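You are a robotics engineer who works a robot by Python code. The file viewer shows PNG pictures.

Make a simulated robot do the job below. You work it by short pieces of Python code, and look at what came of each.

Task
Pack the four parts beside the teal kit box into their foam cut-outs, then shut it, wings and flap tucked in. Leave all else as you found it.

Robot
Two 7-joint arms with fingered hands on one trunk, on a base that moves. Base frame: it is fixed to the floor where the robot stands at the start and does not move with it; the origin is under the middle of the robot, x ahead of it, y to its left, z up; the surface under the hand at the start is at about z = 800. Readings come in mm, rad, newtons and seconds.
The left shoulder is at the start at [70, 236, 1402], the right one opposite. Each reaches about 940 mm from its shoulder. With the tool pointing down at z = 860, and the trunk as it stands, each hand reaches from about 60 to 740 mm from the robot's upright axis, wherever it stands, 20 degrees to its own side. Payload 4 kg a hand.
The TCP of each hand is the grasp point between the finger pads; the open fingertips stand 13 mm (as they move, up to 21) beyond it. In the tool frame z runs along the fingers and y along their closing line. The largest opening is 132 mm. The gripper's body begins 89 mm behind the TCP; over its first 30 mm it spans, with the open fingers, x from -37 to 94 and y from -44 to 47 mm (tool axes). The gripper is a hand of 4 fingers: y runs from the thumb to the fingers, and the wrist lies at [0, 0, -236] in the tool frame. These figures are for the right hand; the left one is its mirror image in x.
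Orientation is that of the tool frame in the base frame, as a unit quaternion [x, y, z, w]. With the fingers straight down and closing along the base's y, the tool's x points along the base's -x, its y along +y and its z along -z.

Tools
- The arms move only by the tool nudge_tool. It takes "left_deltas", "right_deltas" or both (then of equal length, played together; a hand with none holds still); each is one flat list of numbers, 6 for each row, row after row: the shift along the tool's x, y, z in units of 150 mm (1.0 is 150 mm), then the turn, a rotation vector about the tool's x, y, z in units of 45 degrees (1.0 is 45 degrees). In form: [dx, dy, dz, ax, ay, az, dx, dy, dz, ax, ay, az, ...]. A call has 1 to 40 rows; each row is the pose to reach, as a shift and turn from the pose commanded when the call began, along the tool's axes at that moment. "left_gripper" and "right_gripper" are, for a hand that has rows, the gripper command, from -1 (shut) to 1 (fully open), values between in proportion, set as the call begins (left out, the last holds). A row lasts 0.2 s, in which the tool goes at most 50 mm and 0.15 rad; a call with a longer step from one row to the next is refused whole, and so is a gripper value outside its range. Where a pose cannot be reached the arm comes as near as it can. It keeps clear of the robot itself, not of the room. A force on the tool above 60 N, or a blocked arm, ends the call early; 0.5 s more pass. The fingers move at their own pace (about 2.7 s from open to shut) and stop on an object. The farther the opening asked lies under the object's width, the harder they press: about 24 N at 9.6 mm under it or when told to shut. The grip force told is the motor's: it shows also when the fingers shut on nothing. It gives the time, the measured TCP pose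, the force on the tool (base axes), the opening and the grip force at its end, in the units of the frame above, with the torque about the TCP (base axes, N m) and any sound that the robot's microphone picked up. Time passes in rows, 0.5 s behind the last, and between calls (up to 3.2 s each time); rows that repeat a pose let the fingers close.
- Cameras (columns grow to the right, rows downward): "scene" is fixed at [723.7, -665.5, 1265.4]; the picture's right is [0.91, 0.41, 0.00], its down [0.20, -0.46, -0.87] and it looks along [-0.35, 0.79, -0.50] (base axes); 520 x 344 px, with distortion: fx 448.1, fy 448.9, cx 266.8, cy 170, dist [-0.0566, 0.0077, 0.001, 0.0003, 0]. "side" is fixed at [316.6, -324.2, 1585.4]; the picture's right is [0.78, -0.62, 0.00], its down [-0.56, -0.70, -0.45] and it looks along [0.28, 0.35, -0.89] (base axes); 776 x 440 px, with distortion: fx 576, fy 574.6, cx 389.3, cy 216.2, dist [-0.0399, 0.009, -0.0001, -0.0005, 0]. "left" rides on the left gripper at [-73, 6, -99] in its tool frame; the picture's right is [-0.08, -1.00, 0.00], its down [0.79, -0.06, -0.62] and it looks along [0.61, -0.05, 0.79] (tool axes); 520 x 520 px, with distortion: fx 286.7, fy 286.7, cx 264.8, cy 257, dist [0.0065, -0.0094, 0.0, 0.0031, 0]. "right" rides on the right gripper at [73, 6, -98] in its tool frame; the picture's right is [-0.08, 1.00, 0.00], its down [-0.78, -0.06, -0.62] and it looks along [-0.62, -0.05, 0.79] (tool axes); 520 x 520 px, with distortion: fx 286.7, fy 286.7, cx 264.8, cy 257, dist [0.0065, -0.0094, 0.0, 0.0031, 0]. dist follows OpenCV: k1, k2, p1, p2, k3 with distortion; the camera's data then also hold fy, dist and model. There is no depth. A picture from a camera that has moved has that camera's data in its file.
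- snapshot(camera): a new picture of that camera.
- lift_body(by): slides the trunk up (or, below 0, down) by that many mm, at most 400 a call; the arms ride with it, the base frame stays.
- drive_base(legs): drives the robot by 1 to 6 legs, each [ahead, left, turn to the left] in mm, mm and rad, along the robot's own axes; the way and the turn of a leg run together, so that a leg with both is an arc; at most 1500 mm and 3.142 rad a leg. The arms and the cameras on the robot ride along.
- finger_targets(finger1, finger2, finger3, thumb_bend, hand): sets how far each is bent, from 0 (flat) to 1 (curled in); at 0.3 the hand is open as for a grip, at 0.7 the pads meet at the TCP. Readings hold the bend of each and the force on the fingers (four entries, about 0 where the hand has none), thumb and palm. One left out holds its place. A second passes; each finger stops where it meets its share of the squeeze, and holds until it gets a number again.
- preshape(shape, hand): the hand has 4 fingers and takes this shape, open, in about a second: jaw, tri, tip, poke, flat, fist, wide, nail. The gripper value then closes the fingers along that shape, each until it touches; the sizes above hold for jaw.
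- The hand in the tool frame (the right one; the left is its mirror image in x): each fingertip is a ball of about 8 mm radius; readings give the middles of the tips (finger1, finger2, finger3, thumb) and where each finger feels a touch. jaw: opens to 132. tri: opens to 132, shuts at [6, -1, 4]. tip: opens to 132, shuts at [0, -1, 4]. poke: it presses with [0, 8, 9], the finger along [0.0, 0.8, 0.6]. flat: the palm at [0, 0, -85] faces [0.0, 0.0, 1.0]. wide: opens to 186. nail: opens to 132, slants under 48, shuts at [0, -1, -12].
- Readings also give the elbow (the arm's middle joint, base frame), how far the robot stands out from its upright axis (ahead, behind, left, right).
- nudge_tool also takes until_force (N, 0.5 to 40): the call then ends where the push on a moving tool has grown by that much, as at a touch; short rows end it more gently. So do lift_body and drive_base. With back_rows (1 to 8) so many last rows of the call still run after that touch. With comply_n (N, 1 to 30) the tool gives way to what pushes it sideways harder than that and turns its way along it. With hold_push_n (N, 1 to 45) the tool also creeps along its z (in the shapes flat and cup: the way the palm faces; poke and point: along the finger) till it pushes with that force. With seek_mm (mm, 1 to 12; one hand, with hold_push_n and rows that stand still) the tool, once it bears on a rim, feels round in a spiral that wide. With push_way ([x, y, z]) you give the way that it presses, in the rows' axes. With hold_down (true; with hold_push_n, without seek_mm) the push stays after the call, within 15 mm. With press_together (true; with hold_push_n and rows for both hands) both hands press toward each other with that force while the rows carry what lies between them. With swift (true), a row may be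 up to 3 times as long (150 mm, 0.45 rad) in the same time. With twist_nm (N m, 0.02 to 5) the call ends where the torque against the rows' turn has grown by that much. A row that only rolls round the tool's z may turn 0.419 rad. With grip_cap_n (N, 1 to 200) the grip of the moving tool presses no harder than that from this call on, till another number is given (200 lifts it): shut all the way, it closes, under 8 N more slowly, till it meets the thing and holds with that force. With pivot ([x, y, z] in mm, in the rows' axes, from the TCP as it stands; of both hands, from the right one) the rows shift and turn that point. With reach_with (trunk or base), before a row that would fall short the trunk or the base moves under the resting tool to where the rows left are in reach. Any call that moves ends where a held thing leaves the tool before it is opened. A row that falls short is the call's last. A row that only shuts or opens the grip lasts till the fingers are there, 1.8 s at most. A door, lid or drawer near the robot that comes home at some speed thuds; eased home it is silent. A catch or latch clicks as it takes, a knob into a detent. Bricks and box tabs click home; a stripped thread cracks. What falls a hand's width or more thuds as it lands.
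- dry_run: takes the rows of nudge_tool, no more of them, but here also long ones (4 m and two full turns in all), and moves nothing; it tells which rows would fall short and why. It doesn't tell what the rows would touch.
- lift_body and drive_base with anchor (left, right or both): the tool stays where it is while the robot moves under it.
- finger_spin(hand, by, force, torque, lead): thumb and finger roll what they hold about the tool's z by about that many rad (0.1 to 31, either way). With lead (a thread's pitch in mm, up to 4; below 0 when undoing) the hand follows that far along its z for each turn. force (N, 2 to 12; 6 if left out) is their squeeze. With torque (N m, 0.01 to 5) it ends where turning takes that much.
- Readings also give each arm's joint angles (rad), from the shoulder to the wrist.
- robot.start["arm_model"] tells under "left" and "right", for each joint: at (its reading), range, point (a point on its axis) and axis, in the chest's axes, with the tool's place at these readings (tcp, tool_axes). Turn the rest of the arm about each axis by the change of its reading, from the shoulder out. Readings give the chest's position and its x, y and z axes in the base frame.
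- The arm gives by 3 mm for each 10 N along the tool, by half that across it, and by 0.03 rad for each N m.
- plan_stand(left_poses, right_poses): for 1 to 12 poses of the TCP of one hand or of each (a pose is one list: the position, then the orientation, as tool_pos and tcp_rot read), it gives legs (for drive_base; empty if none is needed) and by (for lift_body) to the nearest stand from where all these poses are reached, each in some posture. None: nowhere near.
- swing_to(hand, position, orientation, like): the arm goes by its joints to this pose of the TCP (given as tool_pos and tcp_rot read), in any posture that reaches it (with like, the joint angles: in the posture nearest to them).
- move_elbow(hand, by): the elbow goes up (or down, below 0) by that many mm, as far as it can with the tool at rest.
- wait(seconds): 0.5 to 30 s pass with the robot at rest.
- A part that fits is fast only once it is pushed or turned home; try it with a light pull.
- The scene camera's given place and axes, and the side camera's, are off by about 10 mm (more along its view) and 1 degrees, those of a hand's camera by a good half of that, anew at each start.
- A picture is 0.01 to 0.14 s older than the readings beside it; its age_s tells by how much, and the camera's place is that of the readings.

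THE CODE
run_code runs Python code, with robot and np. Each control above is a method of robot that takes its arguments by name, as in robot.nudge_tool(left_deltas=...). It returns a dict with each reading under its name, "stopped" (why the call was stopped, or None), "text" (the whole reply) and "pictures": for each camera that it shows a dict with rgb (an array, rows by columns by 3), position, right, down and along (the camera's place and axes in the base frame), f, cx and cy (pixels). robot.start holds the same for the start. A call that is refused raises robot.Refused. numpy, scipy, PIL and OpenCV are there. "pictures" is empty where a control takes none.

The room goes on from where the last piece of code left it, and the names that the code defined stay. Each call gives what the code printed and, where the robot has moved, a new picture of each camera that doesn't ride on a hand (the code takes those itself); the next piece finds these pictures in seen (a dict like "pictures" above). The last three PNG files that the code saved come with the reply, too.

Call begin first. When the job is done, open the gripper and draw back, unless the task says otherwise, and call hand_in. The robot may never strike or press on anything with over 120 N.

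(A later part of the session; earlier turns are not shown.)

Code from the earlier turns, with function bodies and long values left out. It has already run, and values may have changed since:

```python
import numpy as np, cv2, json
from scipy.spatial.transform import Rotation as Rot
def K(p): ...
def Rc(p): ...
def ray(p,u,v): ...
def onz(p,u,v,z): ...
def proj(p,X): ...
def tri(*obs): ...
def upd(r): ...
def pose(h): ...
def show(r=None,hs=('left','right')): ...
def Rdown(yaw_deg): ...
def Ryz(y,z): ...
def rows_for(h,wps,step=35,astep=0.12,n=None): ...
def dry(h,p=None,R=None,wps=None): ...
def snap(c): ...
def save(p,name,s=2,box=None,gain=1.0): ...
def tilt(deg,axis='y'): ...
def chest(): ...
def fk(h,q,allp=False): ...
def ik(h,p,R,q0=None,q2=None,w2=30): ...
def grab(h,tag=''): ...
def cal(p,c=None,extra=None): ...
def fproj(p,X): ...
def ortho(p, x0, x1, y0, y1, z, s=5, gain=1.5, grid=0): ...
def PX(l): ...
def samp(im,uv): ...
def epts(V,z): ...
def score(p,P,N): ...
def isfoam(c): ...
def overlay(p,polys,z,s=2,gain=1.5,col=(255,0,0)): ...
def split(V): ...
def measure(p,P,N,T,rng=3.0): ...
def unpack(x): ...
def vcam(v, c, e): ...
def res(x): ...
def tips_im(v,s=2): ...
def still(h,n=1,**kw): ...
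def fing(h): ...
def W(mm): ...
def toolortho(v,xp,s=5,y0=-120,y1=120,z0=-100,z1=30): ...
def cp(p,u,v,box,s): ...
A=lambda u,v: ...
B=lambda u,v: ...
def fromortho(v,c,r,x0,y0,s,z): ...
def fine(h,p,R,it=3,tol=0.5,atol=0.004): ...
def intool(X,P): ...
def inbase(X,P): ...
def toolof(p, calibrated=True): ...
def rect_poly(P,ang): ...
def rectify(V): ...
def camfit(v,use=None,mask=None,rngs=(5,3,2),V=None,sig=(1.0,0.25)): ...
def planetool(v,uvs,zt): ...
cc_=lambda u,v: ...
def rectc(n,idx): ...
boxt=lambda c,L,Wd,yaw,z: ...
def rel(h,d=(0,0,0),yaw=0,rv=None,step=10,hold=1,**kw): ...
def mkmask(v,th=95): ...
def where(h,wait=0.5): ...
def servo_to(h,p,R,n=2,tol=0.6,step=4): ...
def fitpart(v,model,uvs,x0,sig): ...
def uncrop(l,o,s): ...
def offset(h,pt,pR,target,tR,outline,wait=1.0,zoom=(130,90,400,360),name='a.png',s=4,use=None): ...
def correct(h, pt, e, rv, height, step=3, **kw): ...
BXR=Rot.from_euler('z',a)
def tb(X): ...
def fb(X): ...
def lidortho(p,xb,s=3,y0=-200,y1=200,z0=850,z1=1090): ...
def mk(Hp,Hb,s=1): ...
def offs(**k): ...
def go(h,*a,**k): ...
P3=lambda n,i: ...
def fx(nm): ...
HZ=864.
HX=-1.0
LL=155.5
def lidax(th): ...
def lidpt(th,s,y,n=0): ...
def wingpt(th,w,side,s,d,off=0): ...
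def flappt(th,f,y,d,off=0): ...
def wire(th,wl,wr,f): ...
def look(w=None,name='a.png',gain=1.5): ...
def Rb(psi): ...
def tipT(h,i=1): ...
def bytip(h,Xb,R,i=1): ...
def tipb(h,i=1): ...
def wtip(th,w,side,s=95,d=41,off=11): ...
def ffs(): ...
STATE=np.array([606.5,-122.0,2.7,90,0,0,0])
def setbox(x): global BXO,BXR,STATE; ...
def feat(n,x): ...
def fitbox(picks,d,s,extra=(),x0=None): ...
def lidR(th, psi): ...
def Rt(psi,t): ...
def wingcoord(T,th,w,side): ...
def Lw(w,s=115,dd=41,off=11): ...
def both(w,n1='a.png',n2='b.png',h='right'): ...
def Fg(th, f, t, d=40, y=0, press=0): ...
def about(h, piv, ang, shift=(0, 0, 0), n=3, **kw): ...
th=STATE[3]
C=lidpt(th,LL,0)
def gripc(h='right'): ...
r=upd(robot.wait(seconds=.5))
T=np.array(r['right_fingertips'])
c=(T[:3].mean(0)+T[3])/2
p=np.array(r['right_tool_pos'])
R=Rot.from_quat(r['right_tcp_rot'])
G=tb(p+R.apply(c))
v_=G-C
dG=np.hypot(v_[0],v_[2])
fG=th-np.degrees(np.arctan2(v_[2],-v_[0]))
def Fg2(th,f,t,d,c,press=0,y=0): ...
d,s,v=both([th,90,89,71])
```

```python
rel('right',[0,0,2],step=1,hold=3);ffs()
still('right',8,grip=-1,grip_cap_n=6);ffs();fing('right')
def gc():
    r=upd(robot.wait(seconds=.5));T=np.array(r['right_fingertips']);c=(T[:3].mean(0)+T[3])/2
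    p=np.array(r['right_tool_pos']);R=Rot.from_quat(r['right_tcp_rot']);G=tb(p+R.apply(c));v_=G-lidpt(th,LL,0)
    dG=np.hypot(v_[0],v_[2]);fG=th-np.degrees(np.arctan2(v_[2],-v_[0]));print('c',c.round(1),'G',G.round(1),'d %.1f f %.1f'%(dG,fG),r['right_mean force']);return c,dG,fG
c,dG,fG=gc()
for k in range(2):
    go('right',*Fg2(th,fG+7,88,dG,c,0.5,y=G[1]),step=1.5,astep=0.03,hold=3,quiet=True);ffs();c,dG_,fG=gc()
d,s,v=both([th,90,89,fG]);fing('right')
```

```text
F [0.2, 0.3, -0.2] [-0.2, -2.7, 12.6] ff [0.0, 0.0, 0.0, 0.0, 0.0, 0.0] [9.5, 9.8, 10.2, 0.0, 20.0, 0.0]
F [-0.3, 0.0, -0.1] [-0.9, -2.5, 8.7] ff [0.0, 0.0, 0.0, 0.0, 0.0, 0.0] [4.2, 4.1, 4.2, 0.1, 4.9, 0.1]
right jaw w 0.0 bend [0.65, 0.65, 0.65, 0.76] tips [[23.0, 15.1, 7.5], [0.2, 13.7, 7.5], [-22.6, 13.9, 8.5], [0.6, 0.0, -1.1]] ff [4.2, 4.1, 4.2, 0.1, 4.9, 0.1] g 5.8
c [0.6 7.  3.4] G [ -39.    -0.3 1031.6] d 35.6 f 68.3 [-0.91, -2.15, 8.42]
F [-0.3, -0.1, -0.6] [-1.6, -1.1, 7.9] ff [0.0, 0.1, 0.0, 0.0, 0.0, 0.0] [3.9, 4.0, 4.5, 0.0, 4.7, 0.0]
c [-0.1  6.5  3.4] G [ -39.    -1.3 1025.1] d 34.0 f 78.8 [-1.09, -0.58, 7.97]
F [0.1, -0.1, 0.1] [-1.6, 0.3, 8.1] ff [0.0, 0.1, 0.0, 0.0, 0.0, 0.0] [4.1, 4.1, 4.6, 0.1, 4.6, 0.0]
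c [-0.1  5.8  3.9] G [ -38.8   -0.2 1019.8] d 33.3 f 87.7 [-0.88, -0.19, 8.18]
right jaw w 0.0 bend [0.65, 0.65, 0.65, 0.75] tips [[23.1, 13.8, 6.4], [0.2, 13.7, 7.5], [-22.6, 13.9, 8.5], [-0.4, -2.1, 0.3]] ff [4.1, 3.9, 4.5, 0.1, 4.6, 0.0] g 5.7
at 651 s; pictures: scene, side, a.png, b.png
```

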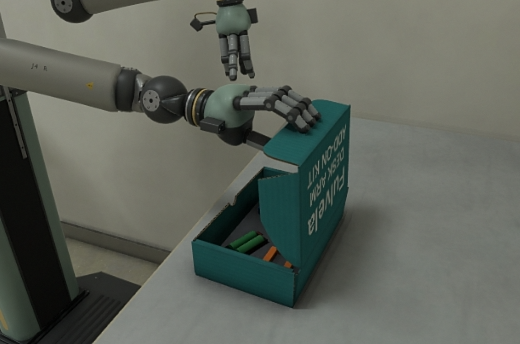

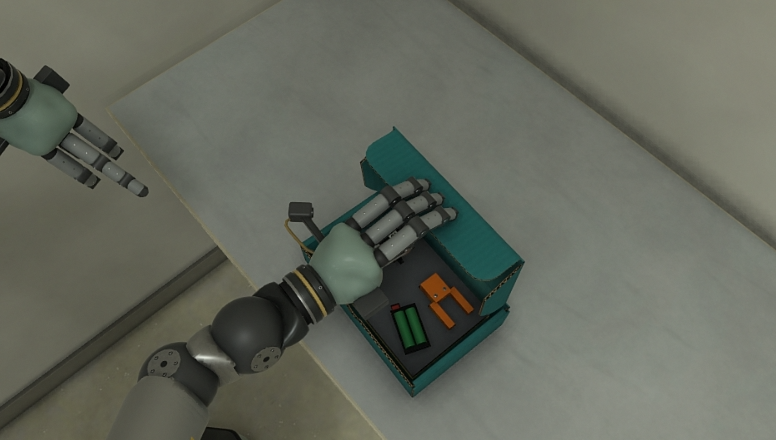

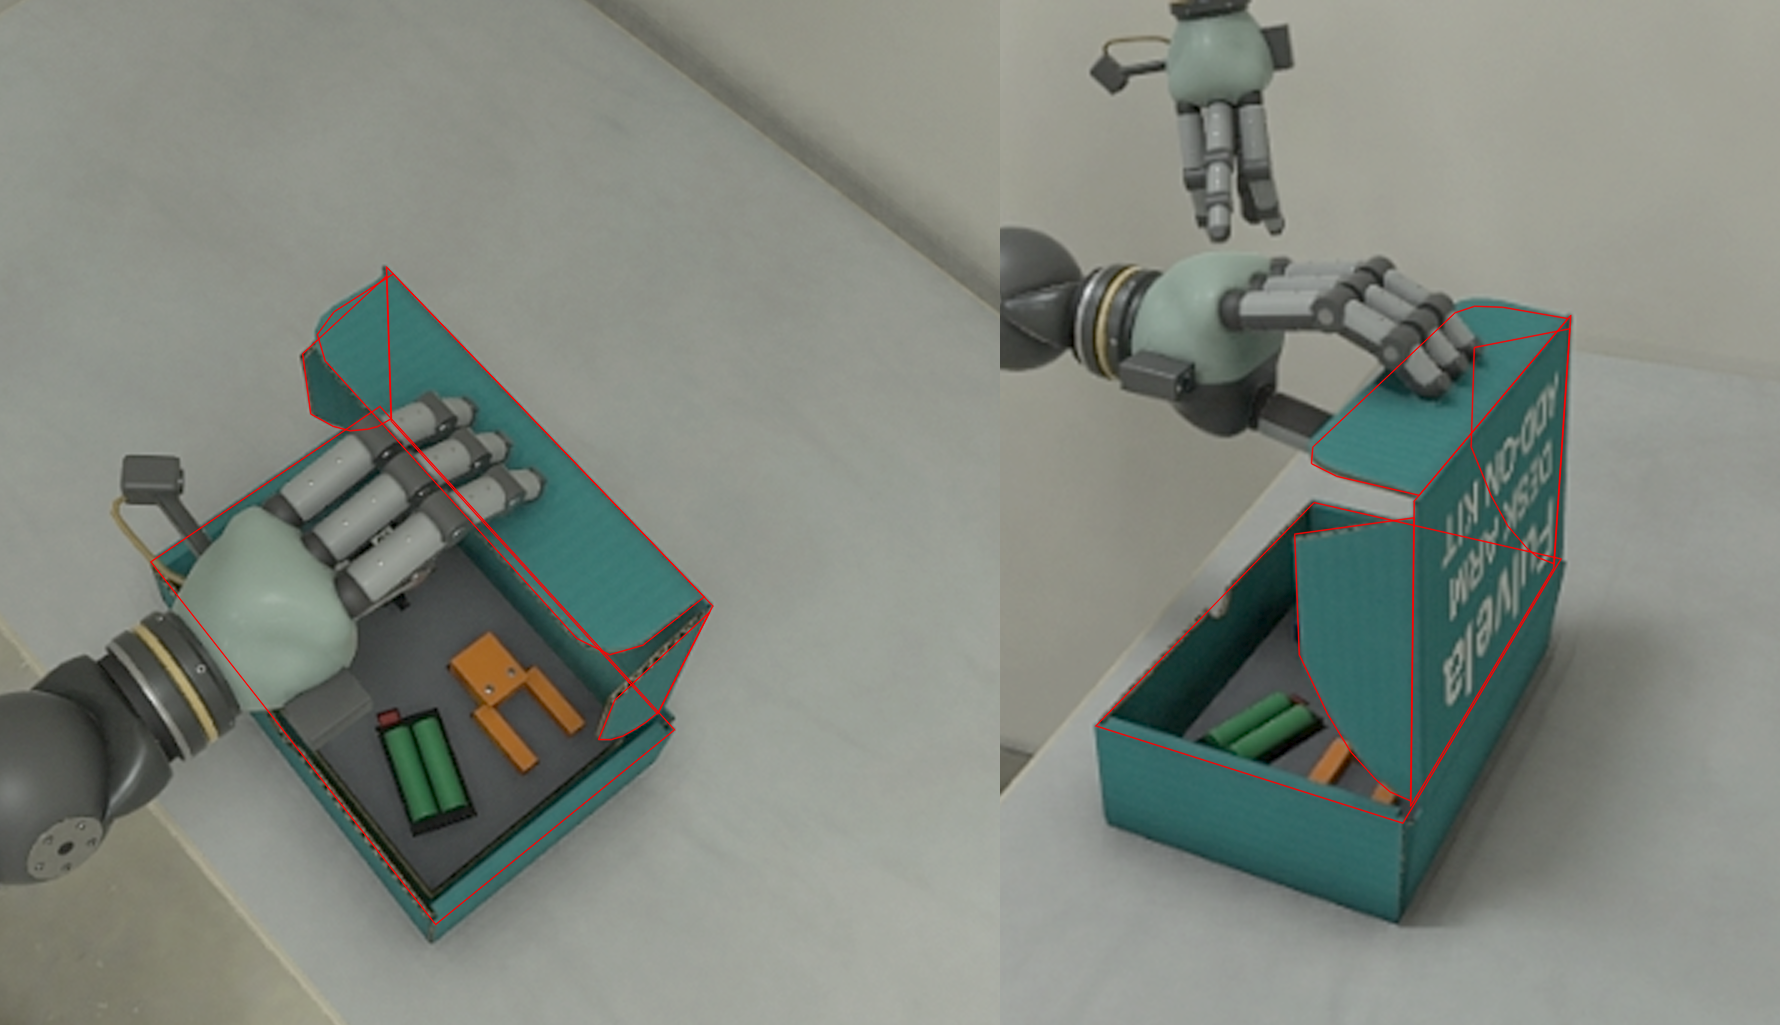

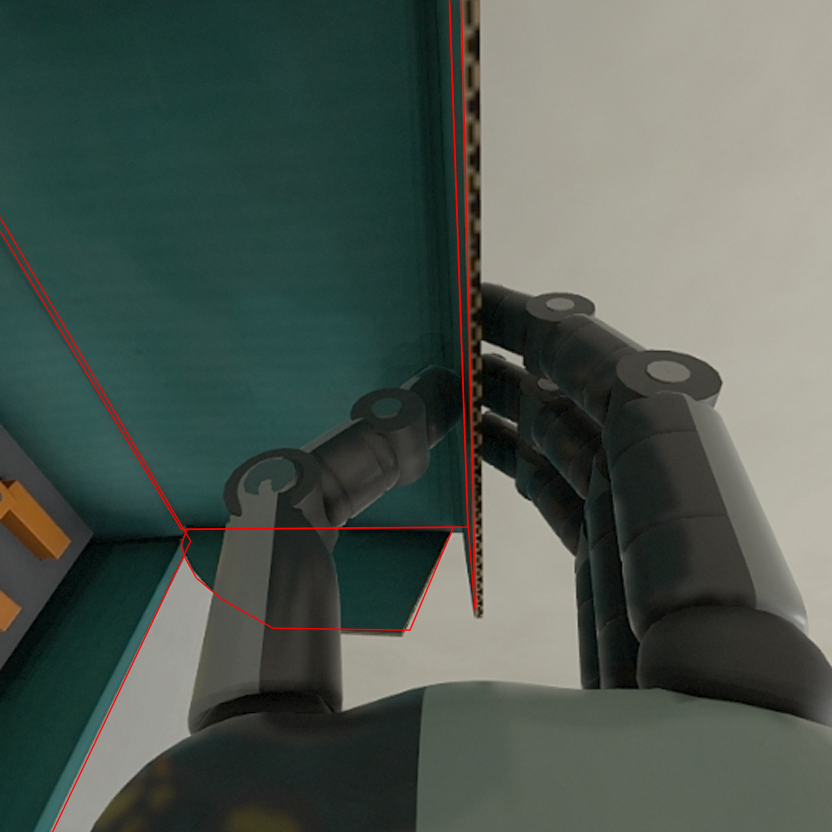

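```python
for th,f in ((83,82),(78,76),(72,69)):
    go('right',*Fg2(th,f,88,34,c,0,y=G[1]),step=3,astep=0.03,hold=3,quiet=True);ffs();c,dG_,fG=gc()
d,s,v=both([th,90,89,fG-2]);fing('right')
```

```text
F [0.5, -0.4, 0.7] [0.0, 0.2, 4.0] ff [0.0, 0.0, 0.0, 0.0, 0.0, 0.0] [3.0, 3.0, 3.8, 0.0, 5.3, 0.1]
c [-0.1  5.8  3.9] G [ -55.7   -0.5 1016.9] d 35.7 f 85.3 [0.64, 0.42, 4.73]
F [0.4, -0.1, 0.4] [0.3, 1.7, 3.1] ff [0.1, 0.0, 0.0, 0.0, 0.0, 0.0] [2.9, 2.7, 3.4, 0.0, 5.9, 0.0]
c [-0.1  5.4  3.7] G [ -66.4   -0.8 1017. ] d 33.1 f 76.5 [0.24, 2.05, 3.36]
F [0.5, -0.1, 0.1] [1.0, 2.4, 1.6] ff [0.1, 0.0, 0.1, 0.0, 0.1, 0.1] [2.6, 2.6, 3.1, 0.0, 6.3, 0.1]
c [0.2 5.3 3.6] G [ -84.4   -1.2 1013.2] d 35.3 f 69.9 [0.52, 2.74, 1.78]
right jaw w 0.0 bend [0.66, 0.66, 0.66, 0.74] tips [[24.2, 13.1, 6.9], [0.1, 13.0, 7.8], [-22.5, 13.3, 6.6], [-0.3, -2.5, 0.2]] ff [2.7, 2.6, 3.3, 0.0, 6.2, 0.0] g 5.7
at 658 s; pictures: scene, side, a.png, b.png
```

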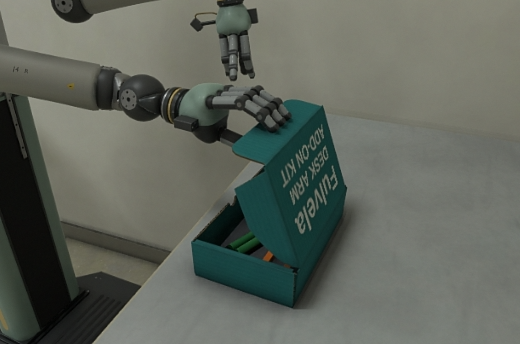

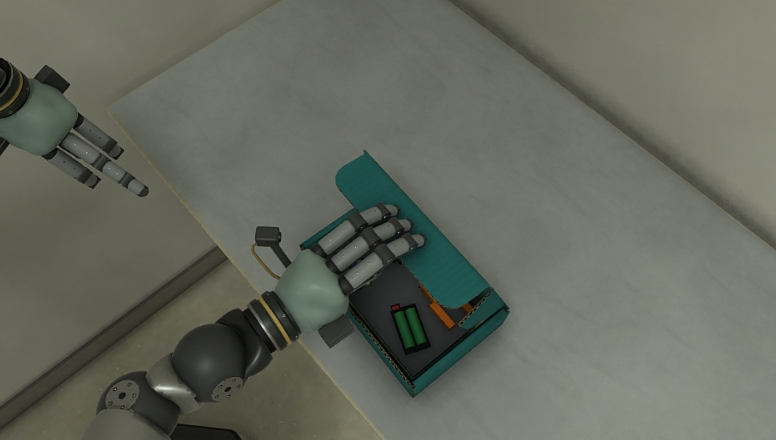

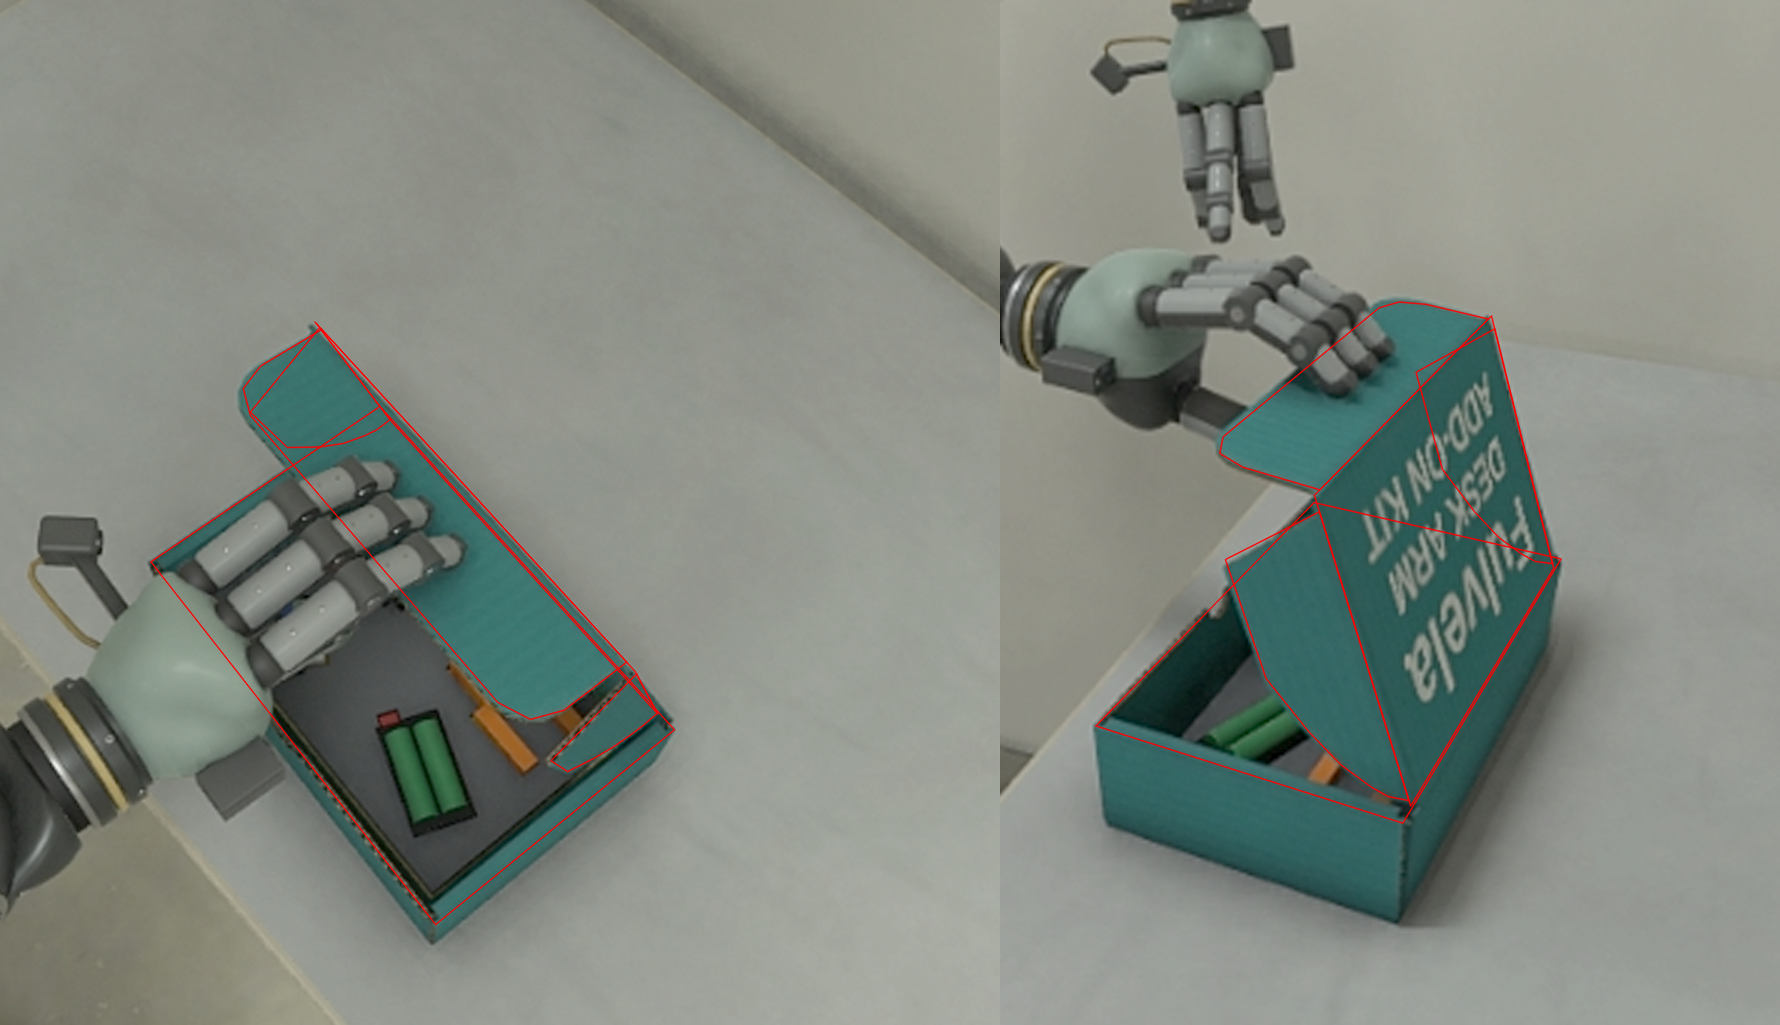

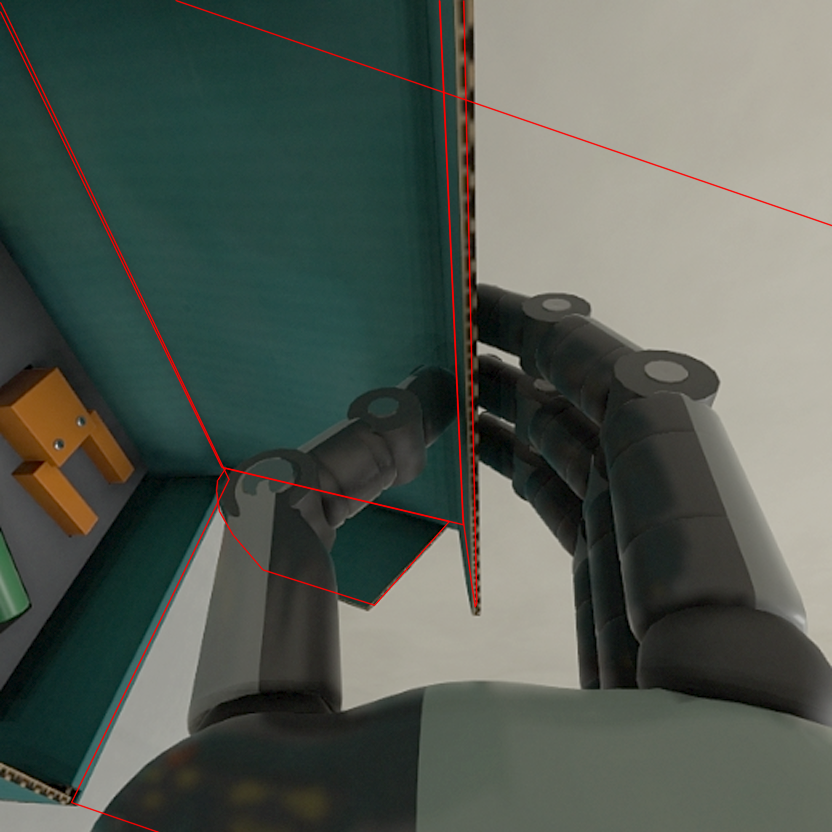

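```python
still('left',1,grip=W(20),grip_cap_n=200);upd(robot.preshape(shape='jaw',hand='left'));still('left',3,grip=W(1),grip_cap_n=200)
r=upd(robot.drive_base(legs=[[70,-50,0]],anchor='right'));print(r['robot x, y, heading'],r['stopped'],r['right_elbow'])
r=upd(robot.lift_body(by=-60,anchor='right'));print(r['stopped'],r['right_elbow'],r['chest position']);show();ffs();fing('left')
dry('right',wps=[Fg2(60,64,90,34,c),Fg2(45,60,92,34,c),Fg2(33,58,95,34,c)])
def RL(lean=15,t=0): return BXR*Rot.from_euler('x',-lean,degrees=True)*Rot.from_euler('y',-t,degrees=True)*Rdown(180)
print(RL().apply([0,0,1]),RL().apply([0,1,0]),RL().apply([-1,0,0]))
dry('left',wps=[(fb([-60,220,990]),RL()),(fb([-10,60,970]),RL()),(fb([-10,10,900]),RL())])
d,s,v=both([th,90,89,fG-2])
```

```text
[-58.6, -130.8, 0.003] None [27.1, -330.8, 1115.9]
None [25.1, -343.9, 1055.1] [-58.7, -129.1, 1402.6]
t 672.4 stopped None
  left [344.3, 178.8, 905.7] y [ 0.295 -0.954  0.057] z [ 0.17  -0.006 -0.985] F [0.2, 0.2, -0.8] w 0.1 g 24.0 q [-0.201, -0.106, 0.262, 2.11, 0.037, -1.724, -1.585]
  right [499.1, -120.1, 1009.0] y [ 0.042 -0.003  0.999] z [ 0.999 -0.032 -0.042] F [-0.4, 1.1, 2.6] w 0.0 g 6.3 q [-0.005, 0.012, -0.965, 1.567, 0.998, -0.033, 0.014]
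F [0.2, 0.2, -0.8] [-0.4, 1.1, 2.6] ff [0.0, 0.1, 0.1, 0.1, 0.1, 0.1] [2.7, 2.7, 3.0, 0.0, 6.0, 0.0]
left jaw w 0.1 bend [0.76, 0.68, 0.76, 0.72] tips [[-23.1, -6.4, 0.0], [0.2, 10.3, 6.9], [23.4, -6.6, 1.5], [0.2, -0.5, 1.6]] ff [0.0, 0.1, 0.1, 0.1, 0.1, 0.1] g 24.0
every row is in reach
right fingertips at the last pose, as now bent (base frame): [[430.0, -98.0, 941.0], [429.0, -121.0, 941.0], [429.0, -144.0, 941.0], [425.0, -121.0, 925.0]]
[-0.006 -0.259 -0.966] [-0.023 -0.966  0.259] [-1.     0.024 -0.   ]
left hand would fall short: row 8, 9 (row 8: the arm would meet the robot's body; short by 42.0 mm and 0.0 rad; another posture of the arm reaches the last pose; with reach_with the robot looks for a place from which the rows are in reach)
left fingertips at the last pose, as now bent (base frame): [[556.0, -103.0, 901.0], [579.0, -121.0, 898.0], [602.0, -105.0, 900.0], [579.0, -109.0, 901.0]]
at 676 s; pictures: scene, side, a.png, b.png
```

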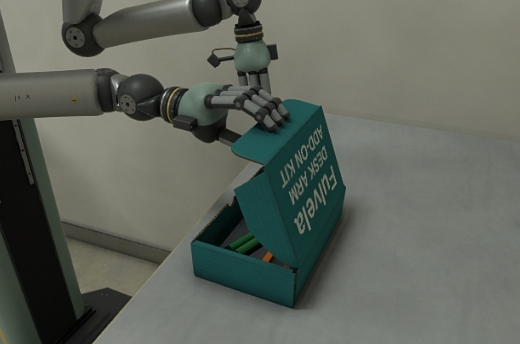

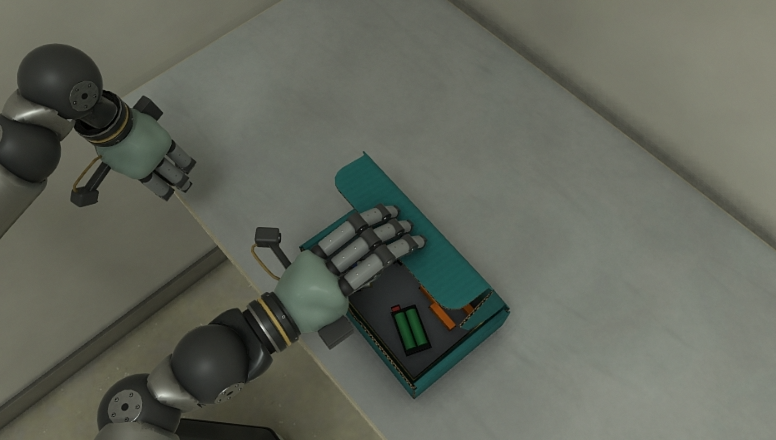

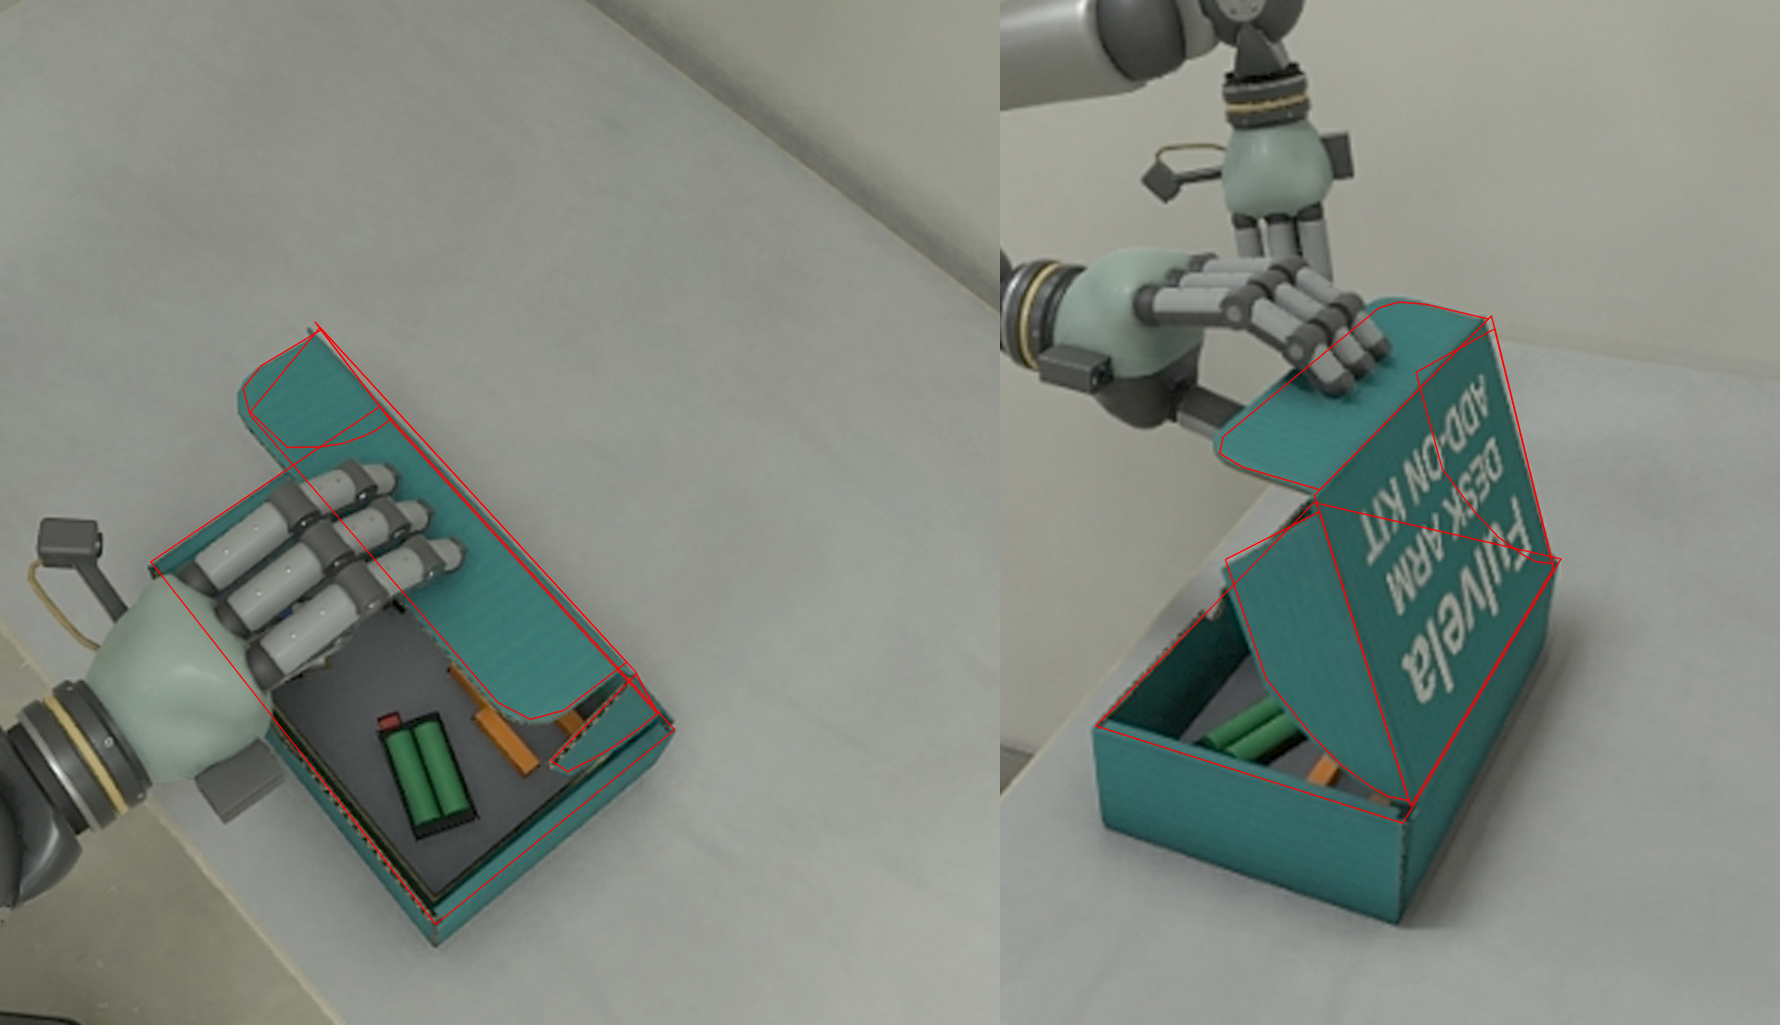

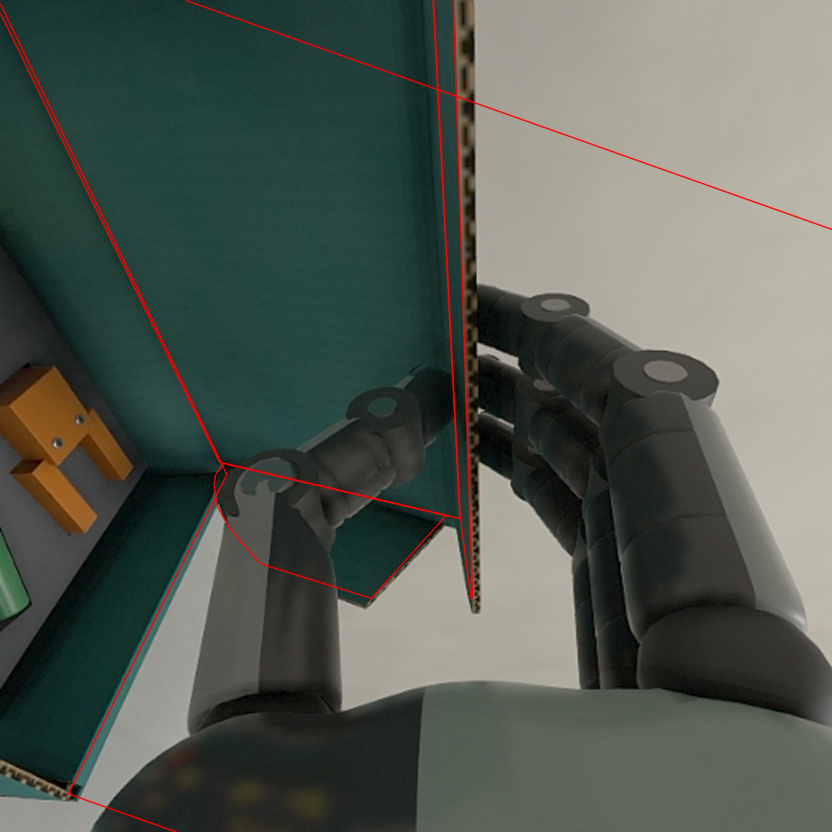

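```python
still('left',2,grip=W(14))
go('left',wps=[(fb([-190,270,950]),Rt(230,8)),(fb([-70,215,960]),Rt(270,0))])
for th,f in ((65,65),(58,62),(50,60)):
    go('right',*Fg2(th,f,90,34.5,c,0,y=-1),step=4,astep=0.03,hold=3,quiet=True);ffs()
c,dG_,fG=gc()
d,s,v=both([th,90,89,fG-2],h='left')
```

```text
t 682.1 stopped None
  left [522.9, 95.8, 959.8] y [ 1.    -0.023 -0.003] z [-0.003  0.003 -1.   ] F [-0.5, -0.1, -0.3] w 14.0 g 0.1 q [0.429, 0.073, -0.183, 1.518, 0.379, -1.955, -0.241]
F [0.1, 0.8, 0.0] [0.9, 1.8, 2.6] ff [0.1, 0.0, 0.0, 0.0, 0.0, 0.1] [2.5, 2.6, 3.3, 0.1, 6.1, 0.0]
F [0.4, -0.3, 0.0] [0.2, -3.1, 2.3] ff [0.0, 0.1, 0.0, 0.0, 0.0, 0.1] [2.9, 2.7, 3.0, 0.1, 6.2, 0.1]
F [0.0, -0.1, 0.2] [-0.1, -2.5, 2.7] ff [0.0, 0.0, 0.0, 0.1, 0.1, 0.0] [2.5, 2.7, 3.3, 0.0, 6.1, 0.0]
c [-0.1  3.3  4.2] G [-134.    -0.1  975.8] d 33.9 f 62.4 [-0.72, -2.32, 2.59]
at 689 s; pictures: scene, side, a.png, b.png
```

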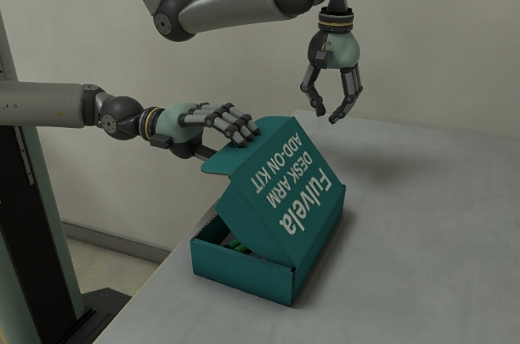

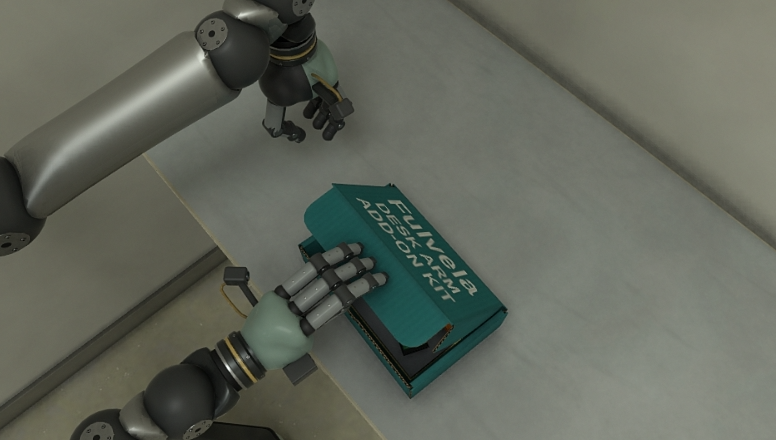

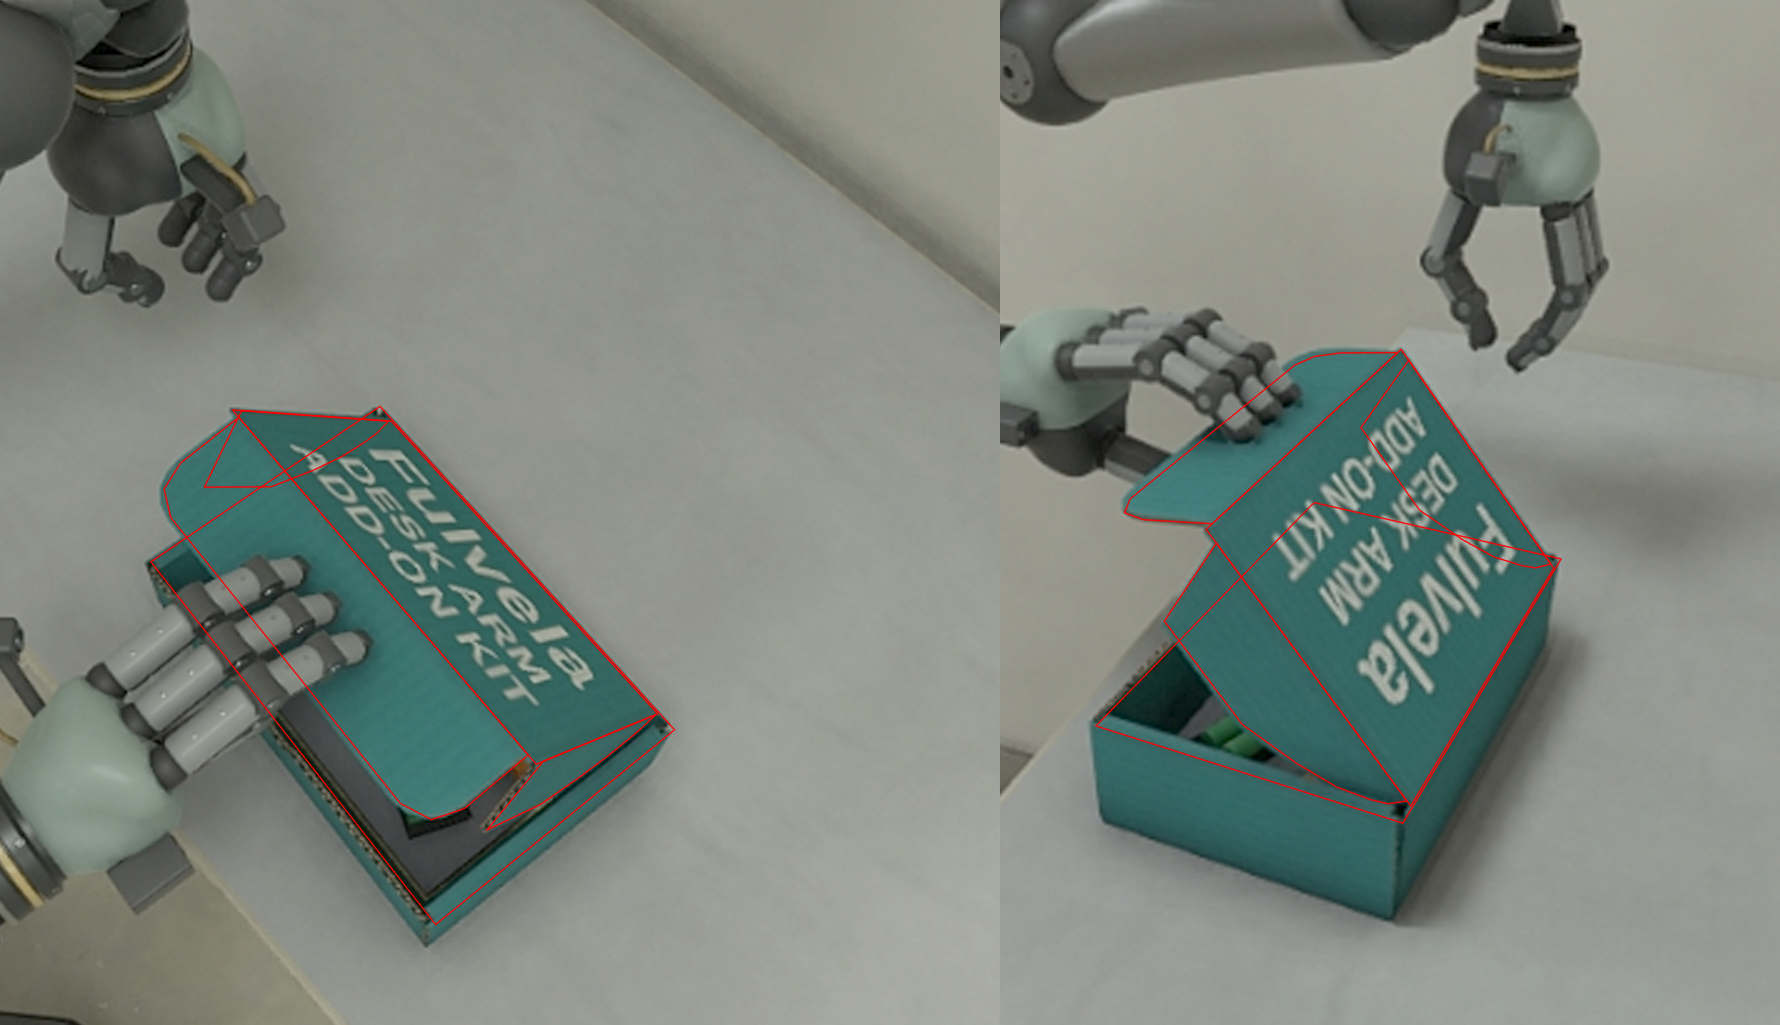

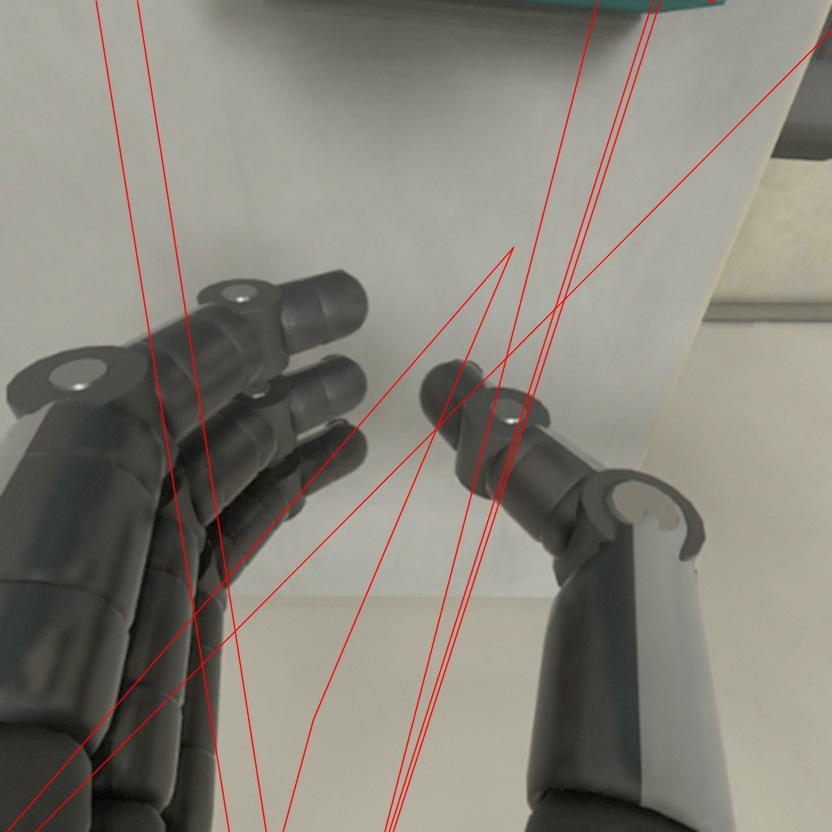

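```python
Rv=BXR*Rot.from_euler('x',-40,degrees=True)*Rdown(270)
go('left',fb([-70,170,960]),Rv)
q,Q,v=where('left');save(v,'c.png',1.6,gain=1.5)
for th,f in ((45,59),(40,58)):
    go('right',*Fg2(th,f,92,34.5,c,0,y=-1),step=3,astep=0.03,hold=3,quiet=True);ffs()
c,dG_,fG=gc()
d,s=look(None);q,Q,v=where('left');save(v,'b.png',1.6,gain=1.5)
```

```text
t 690.2 stopped None
  left [522.7, 55.8, 960.3] y [ 1.    -0.024  0.   ] z [-0.014 -0.576 -0.818] F [0.2, 0.1, 0.5] w 14.0 g 0.2 q [0.538, -0.25, 0.494, 1.395, 0.316, -2.018, -0.616]
  !! left hand out of reach, approached as far as the arm can: row 6 (row 6: the arm would meet the robot's body; short by 5.0 mm and 0.087 rad)
F [0.4, 0.0, -1.0] [-0.5, 2.8, 1.5] ff [0.0, 0.0, 0.0, 0.0, 0.1, 0.1] [2.3, 2.6, 2.7, 0.1, 5.5, 0.0]
F [-0.2, 0.3, -0.4] [0.2, -0.1, 1.7] ff [0.0, 0.0, 0.1, 0.0, 0.0, 0.0] [2.7, 2.9, 2.6, 0.0, 6.1, 0.0]
c [0.2 3.1 4.7] G [-154.4   -1.2  953.7] d 35.8 f 56.7 [-0.58, -0.11, 1.76]
at 695 s; pictures: scene, side, c.png, a.png, b.png
```

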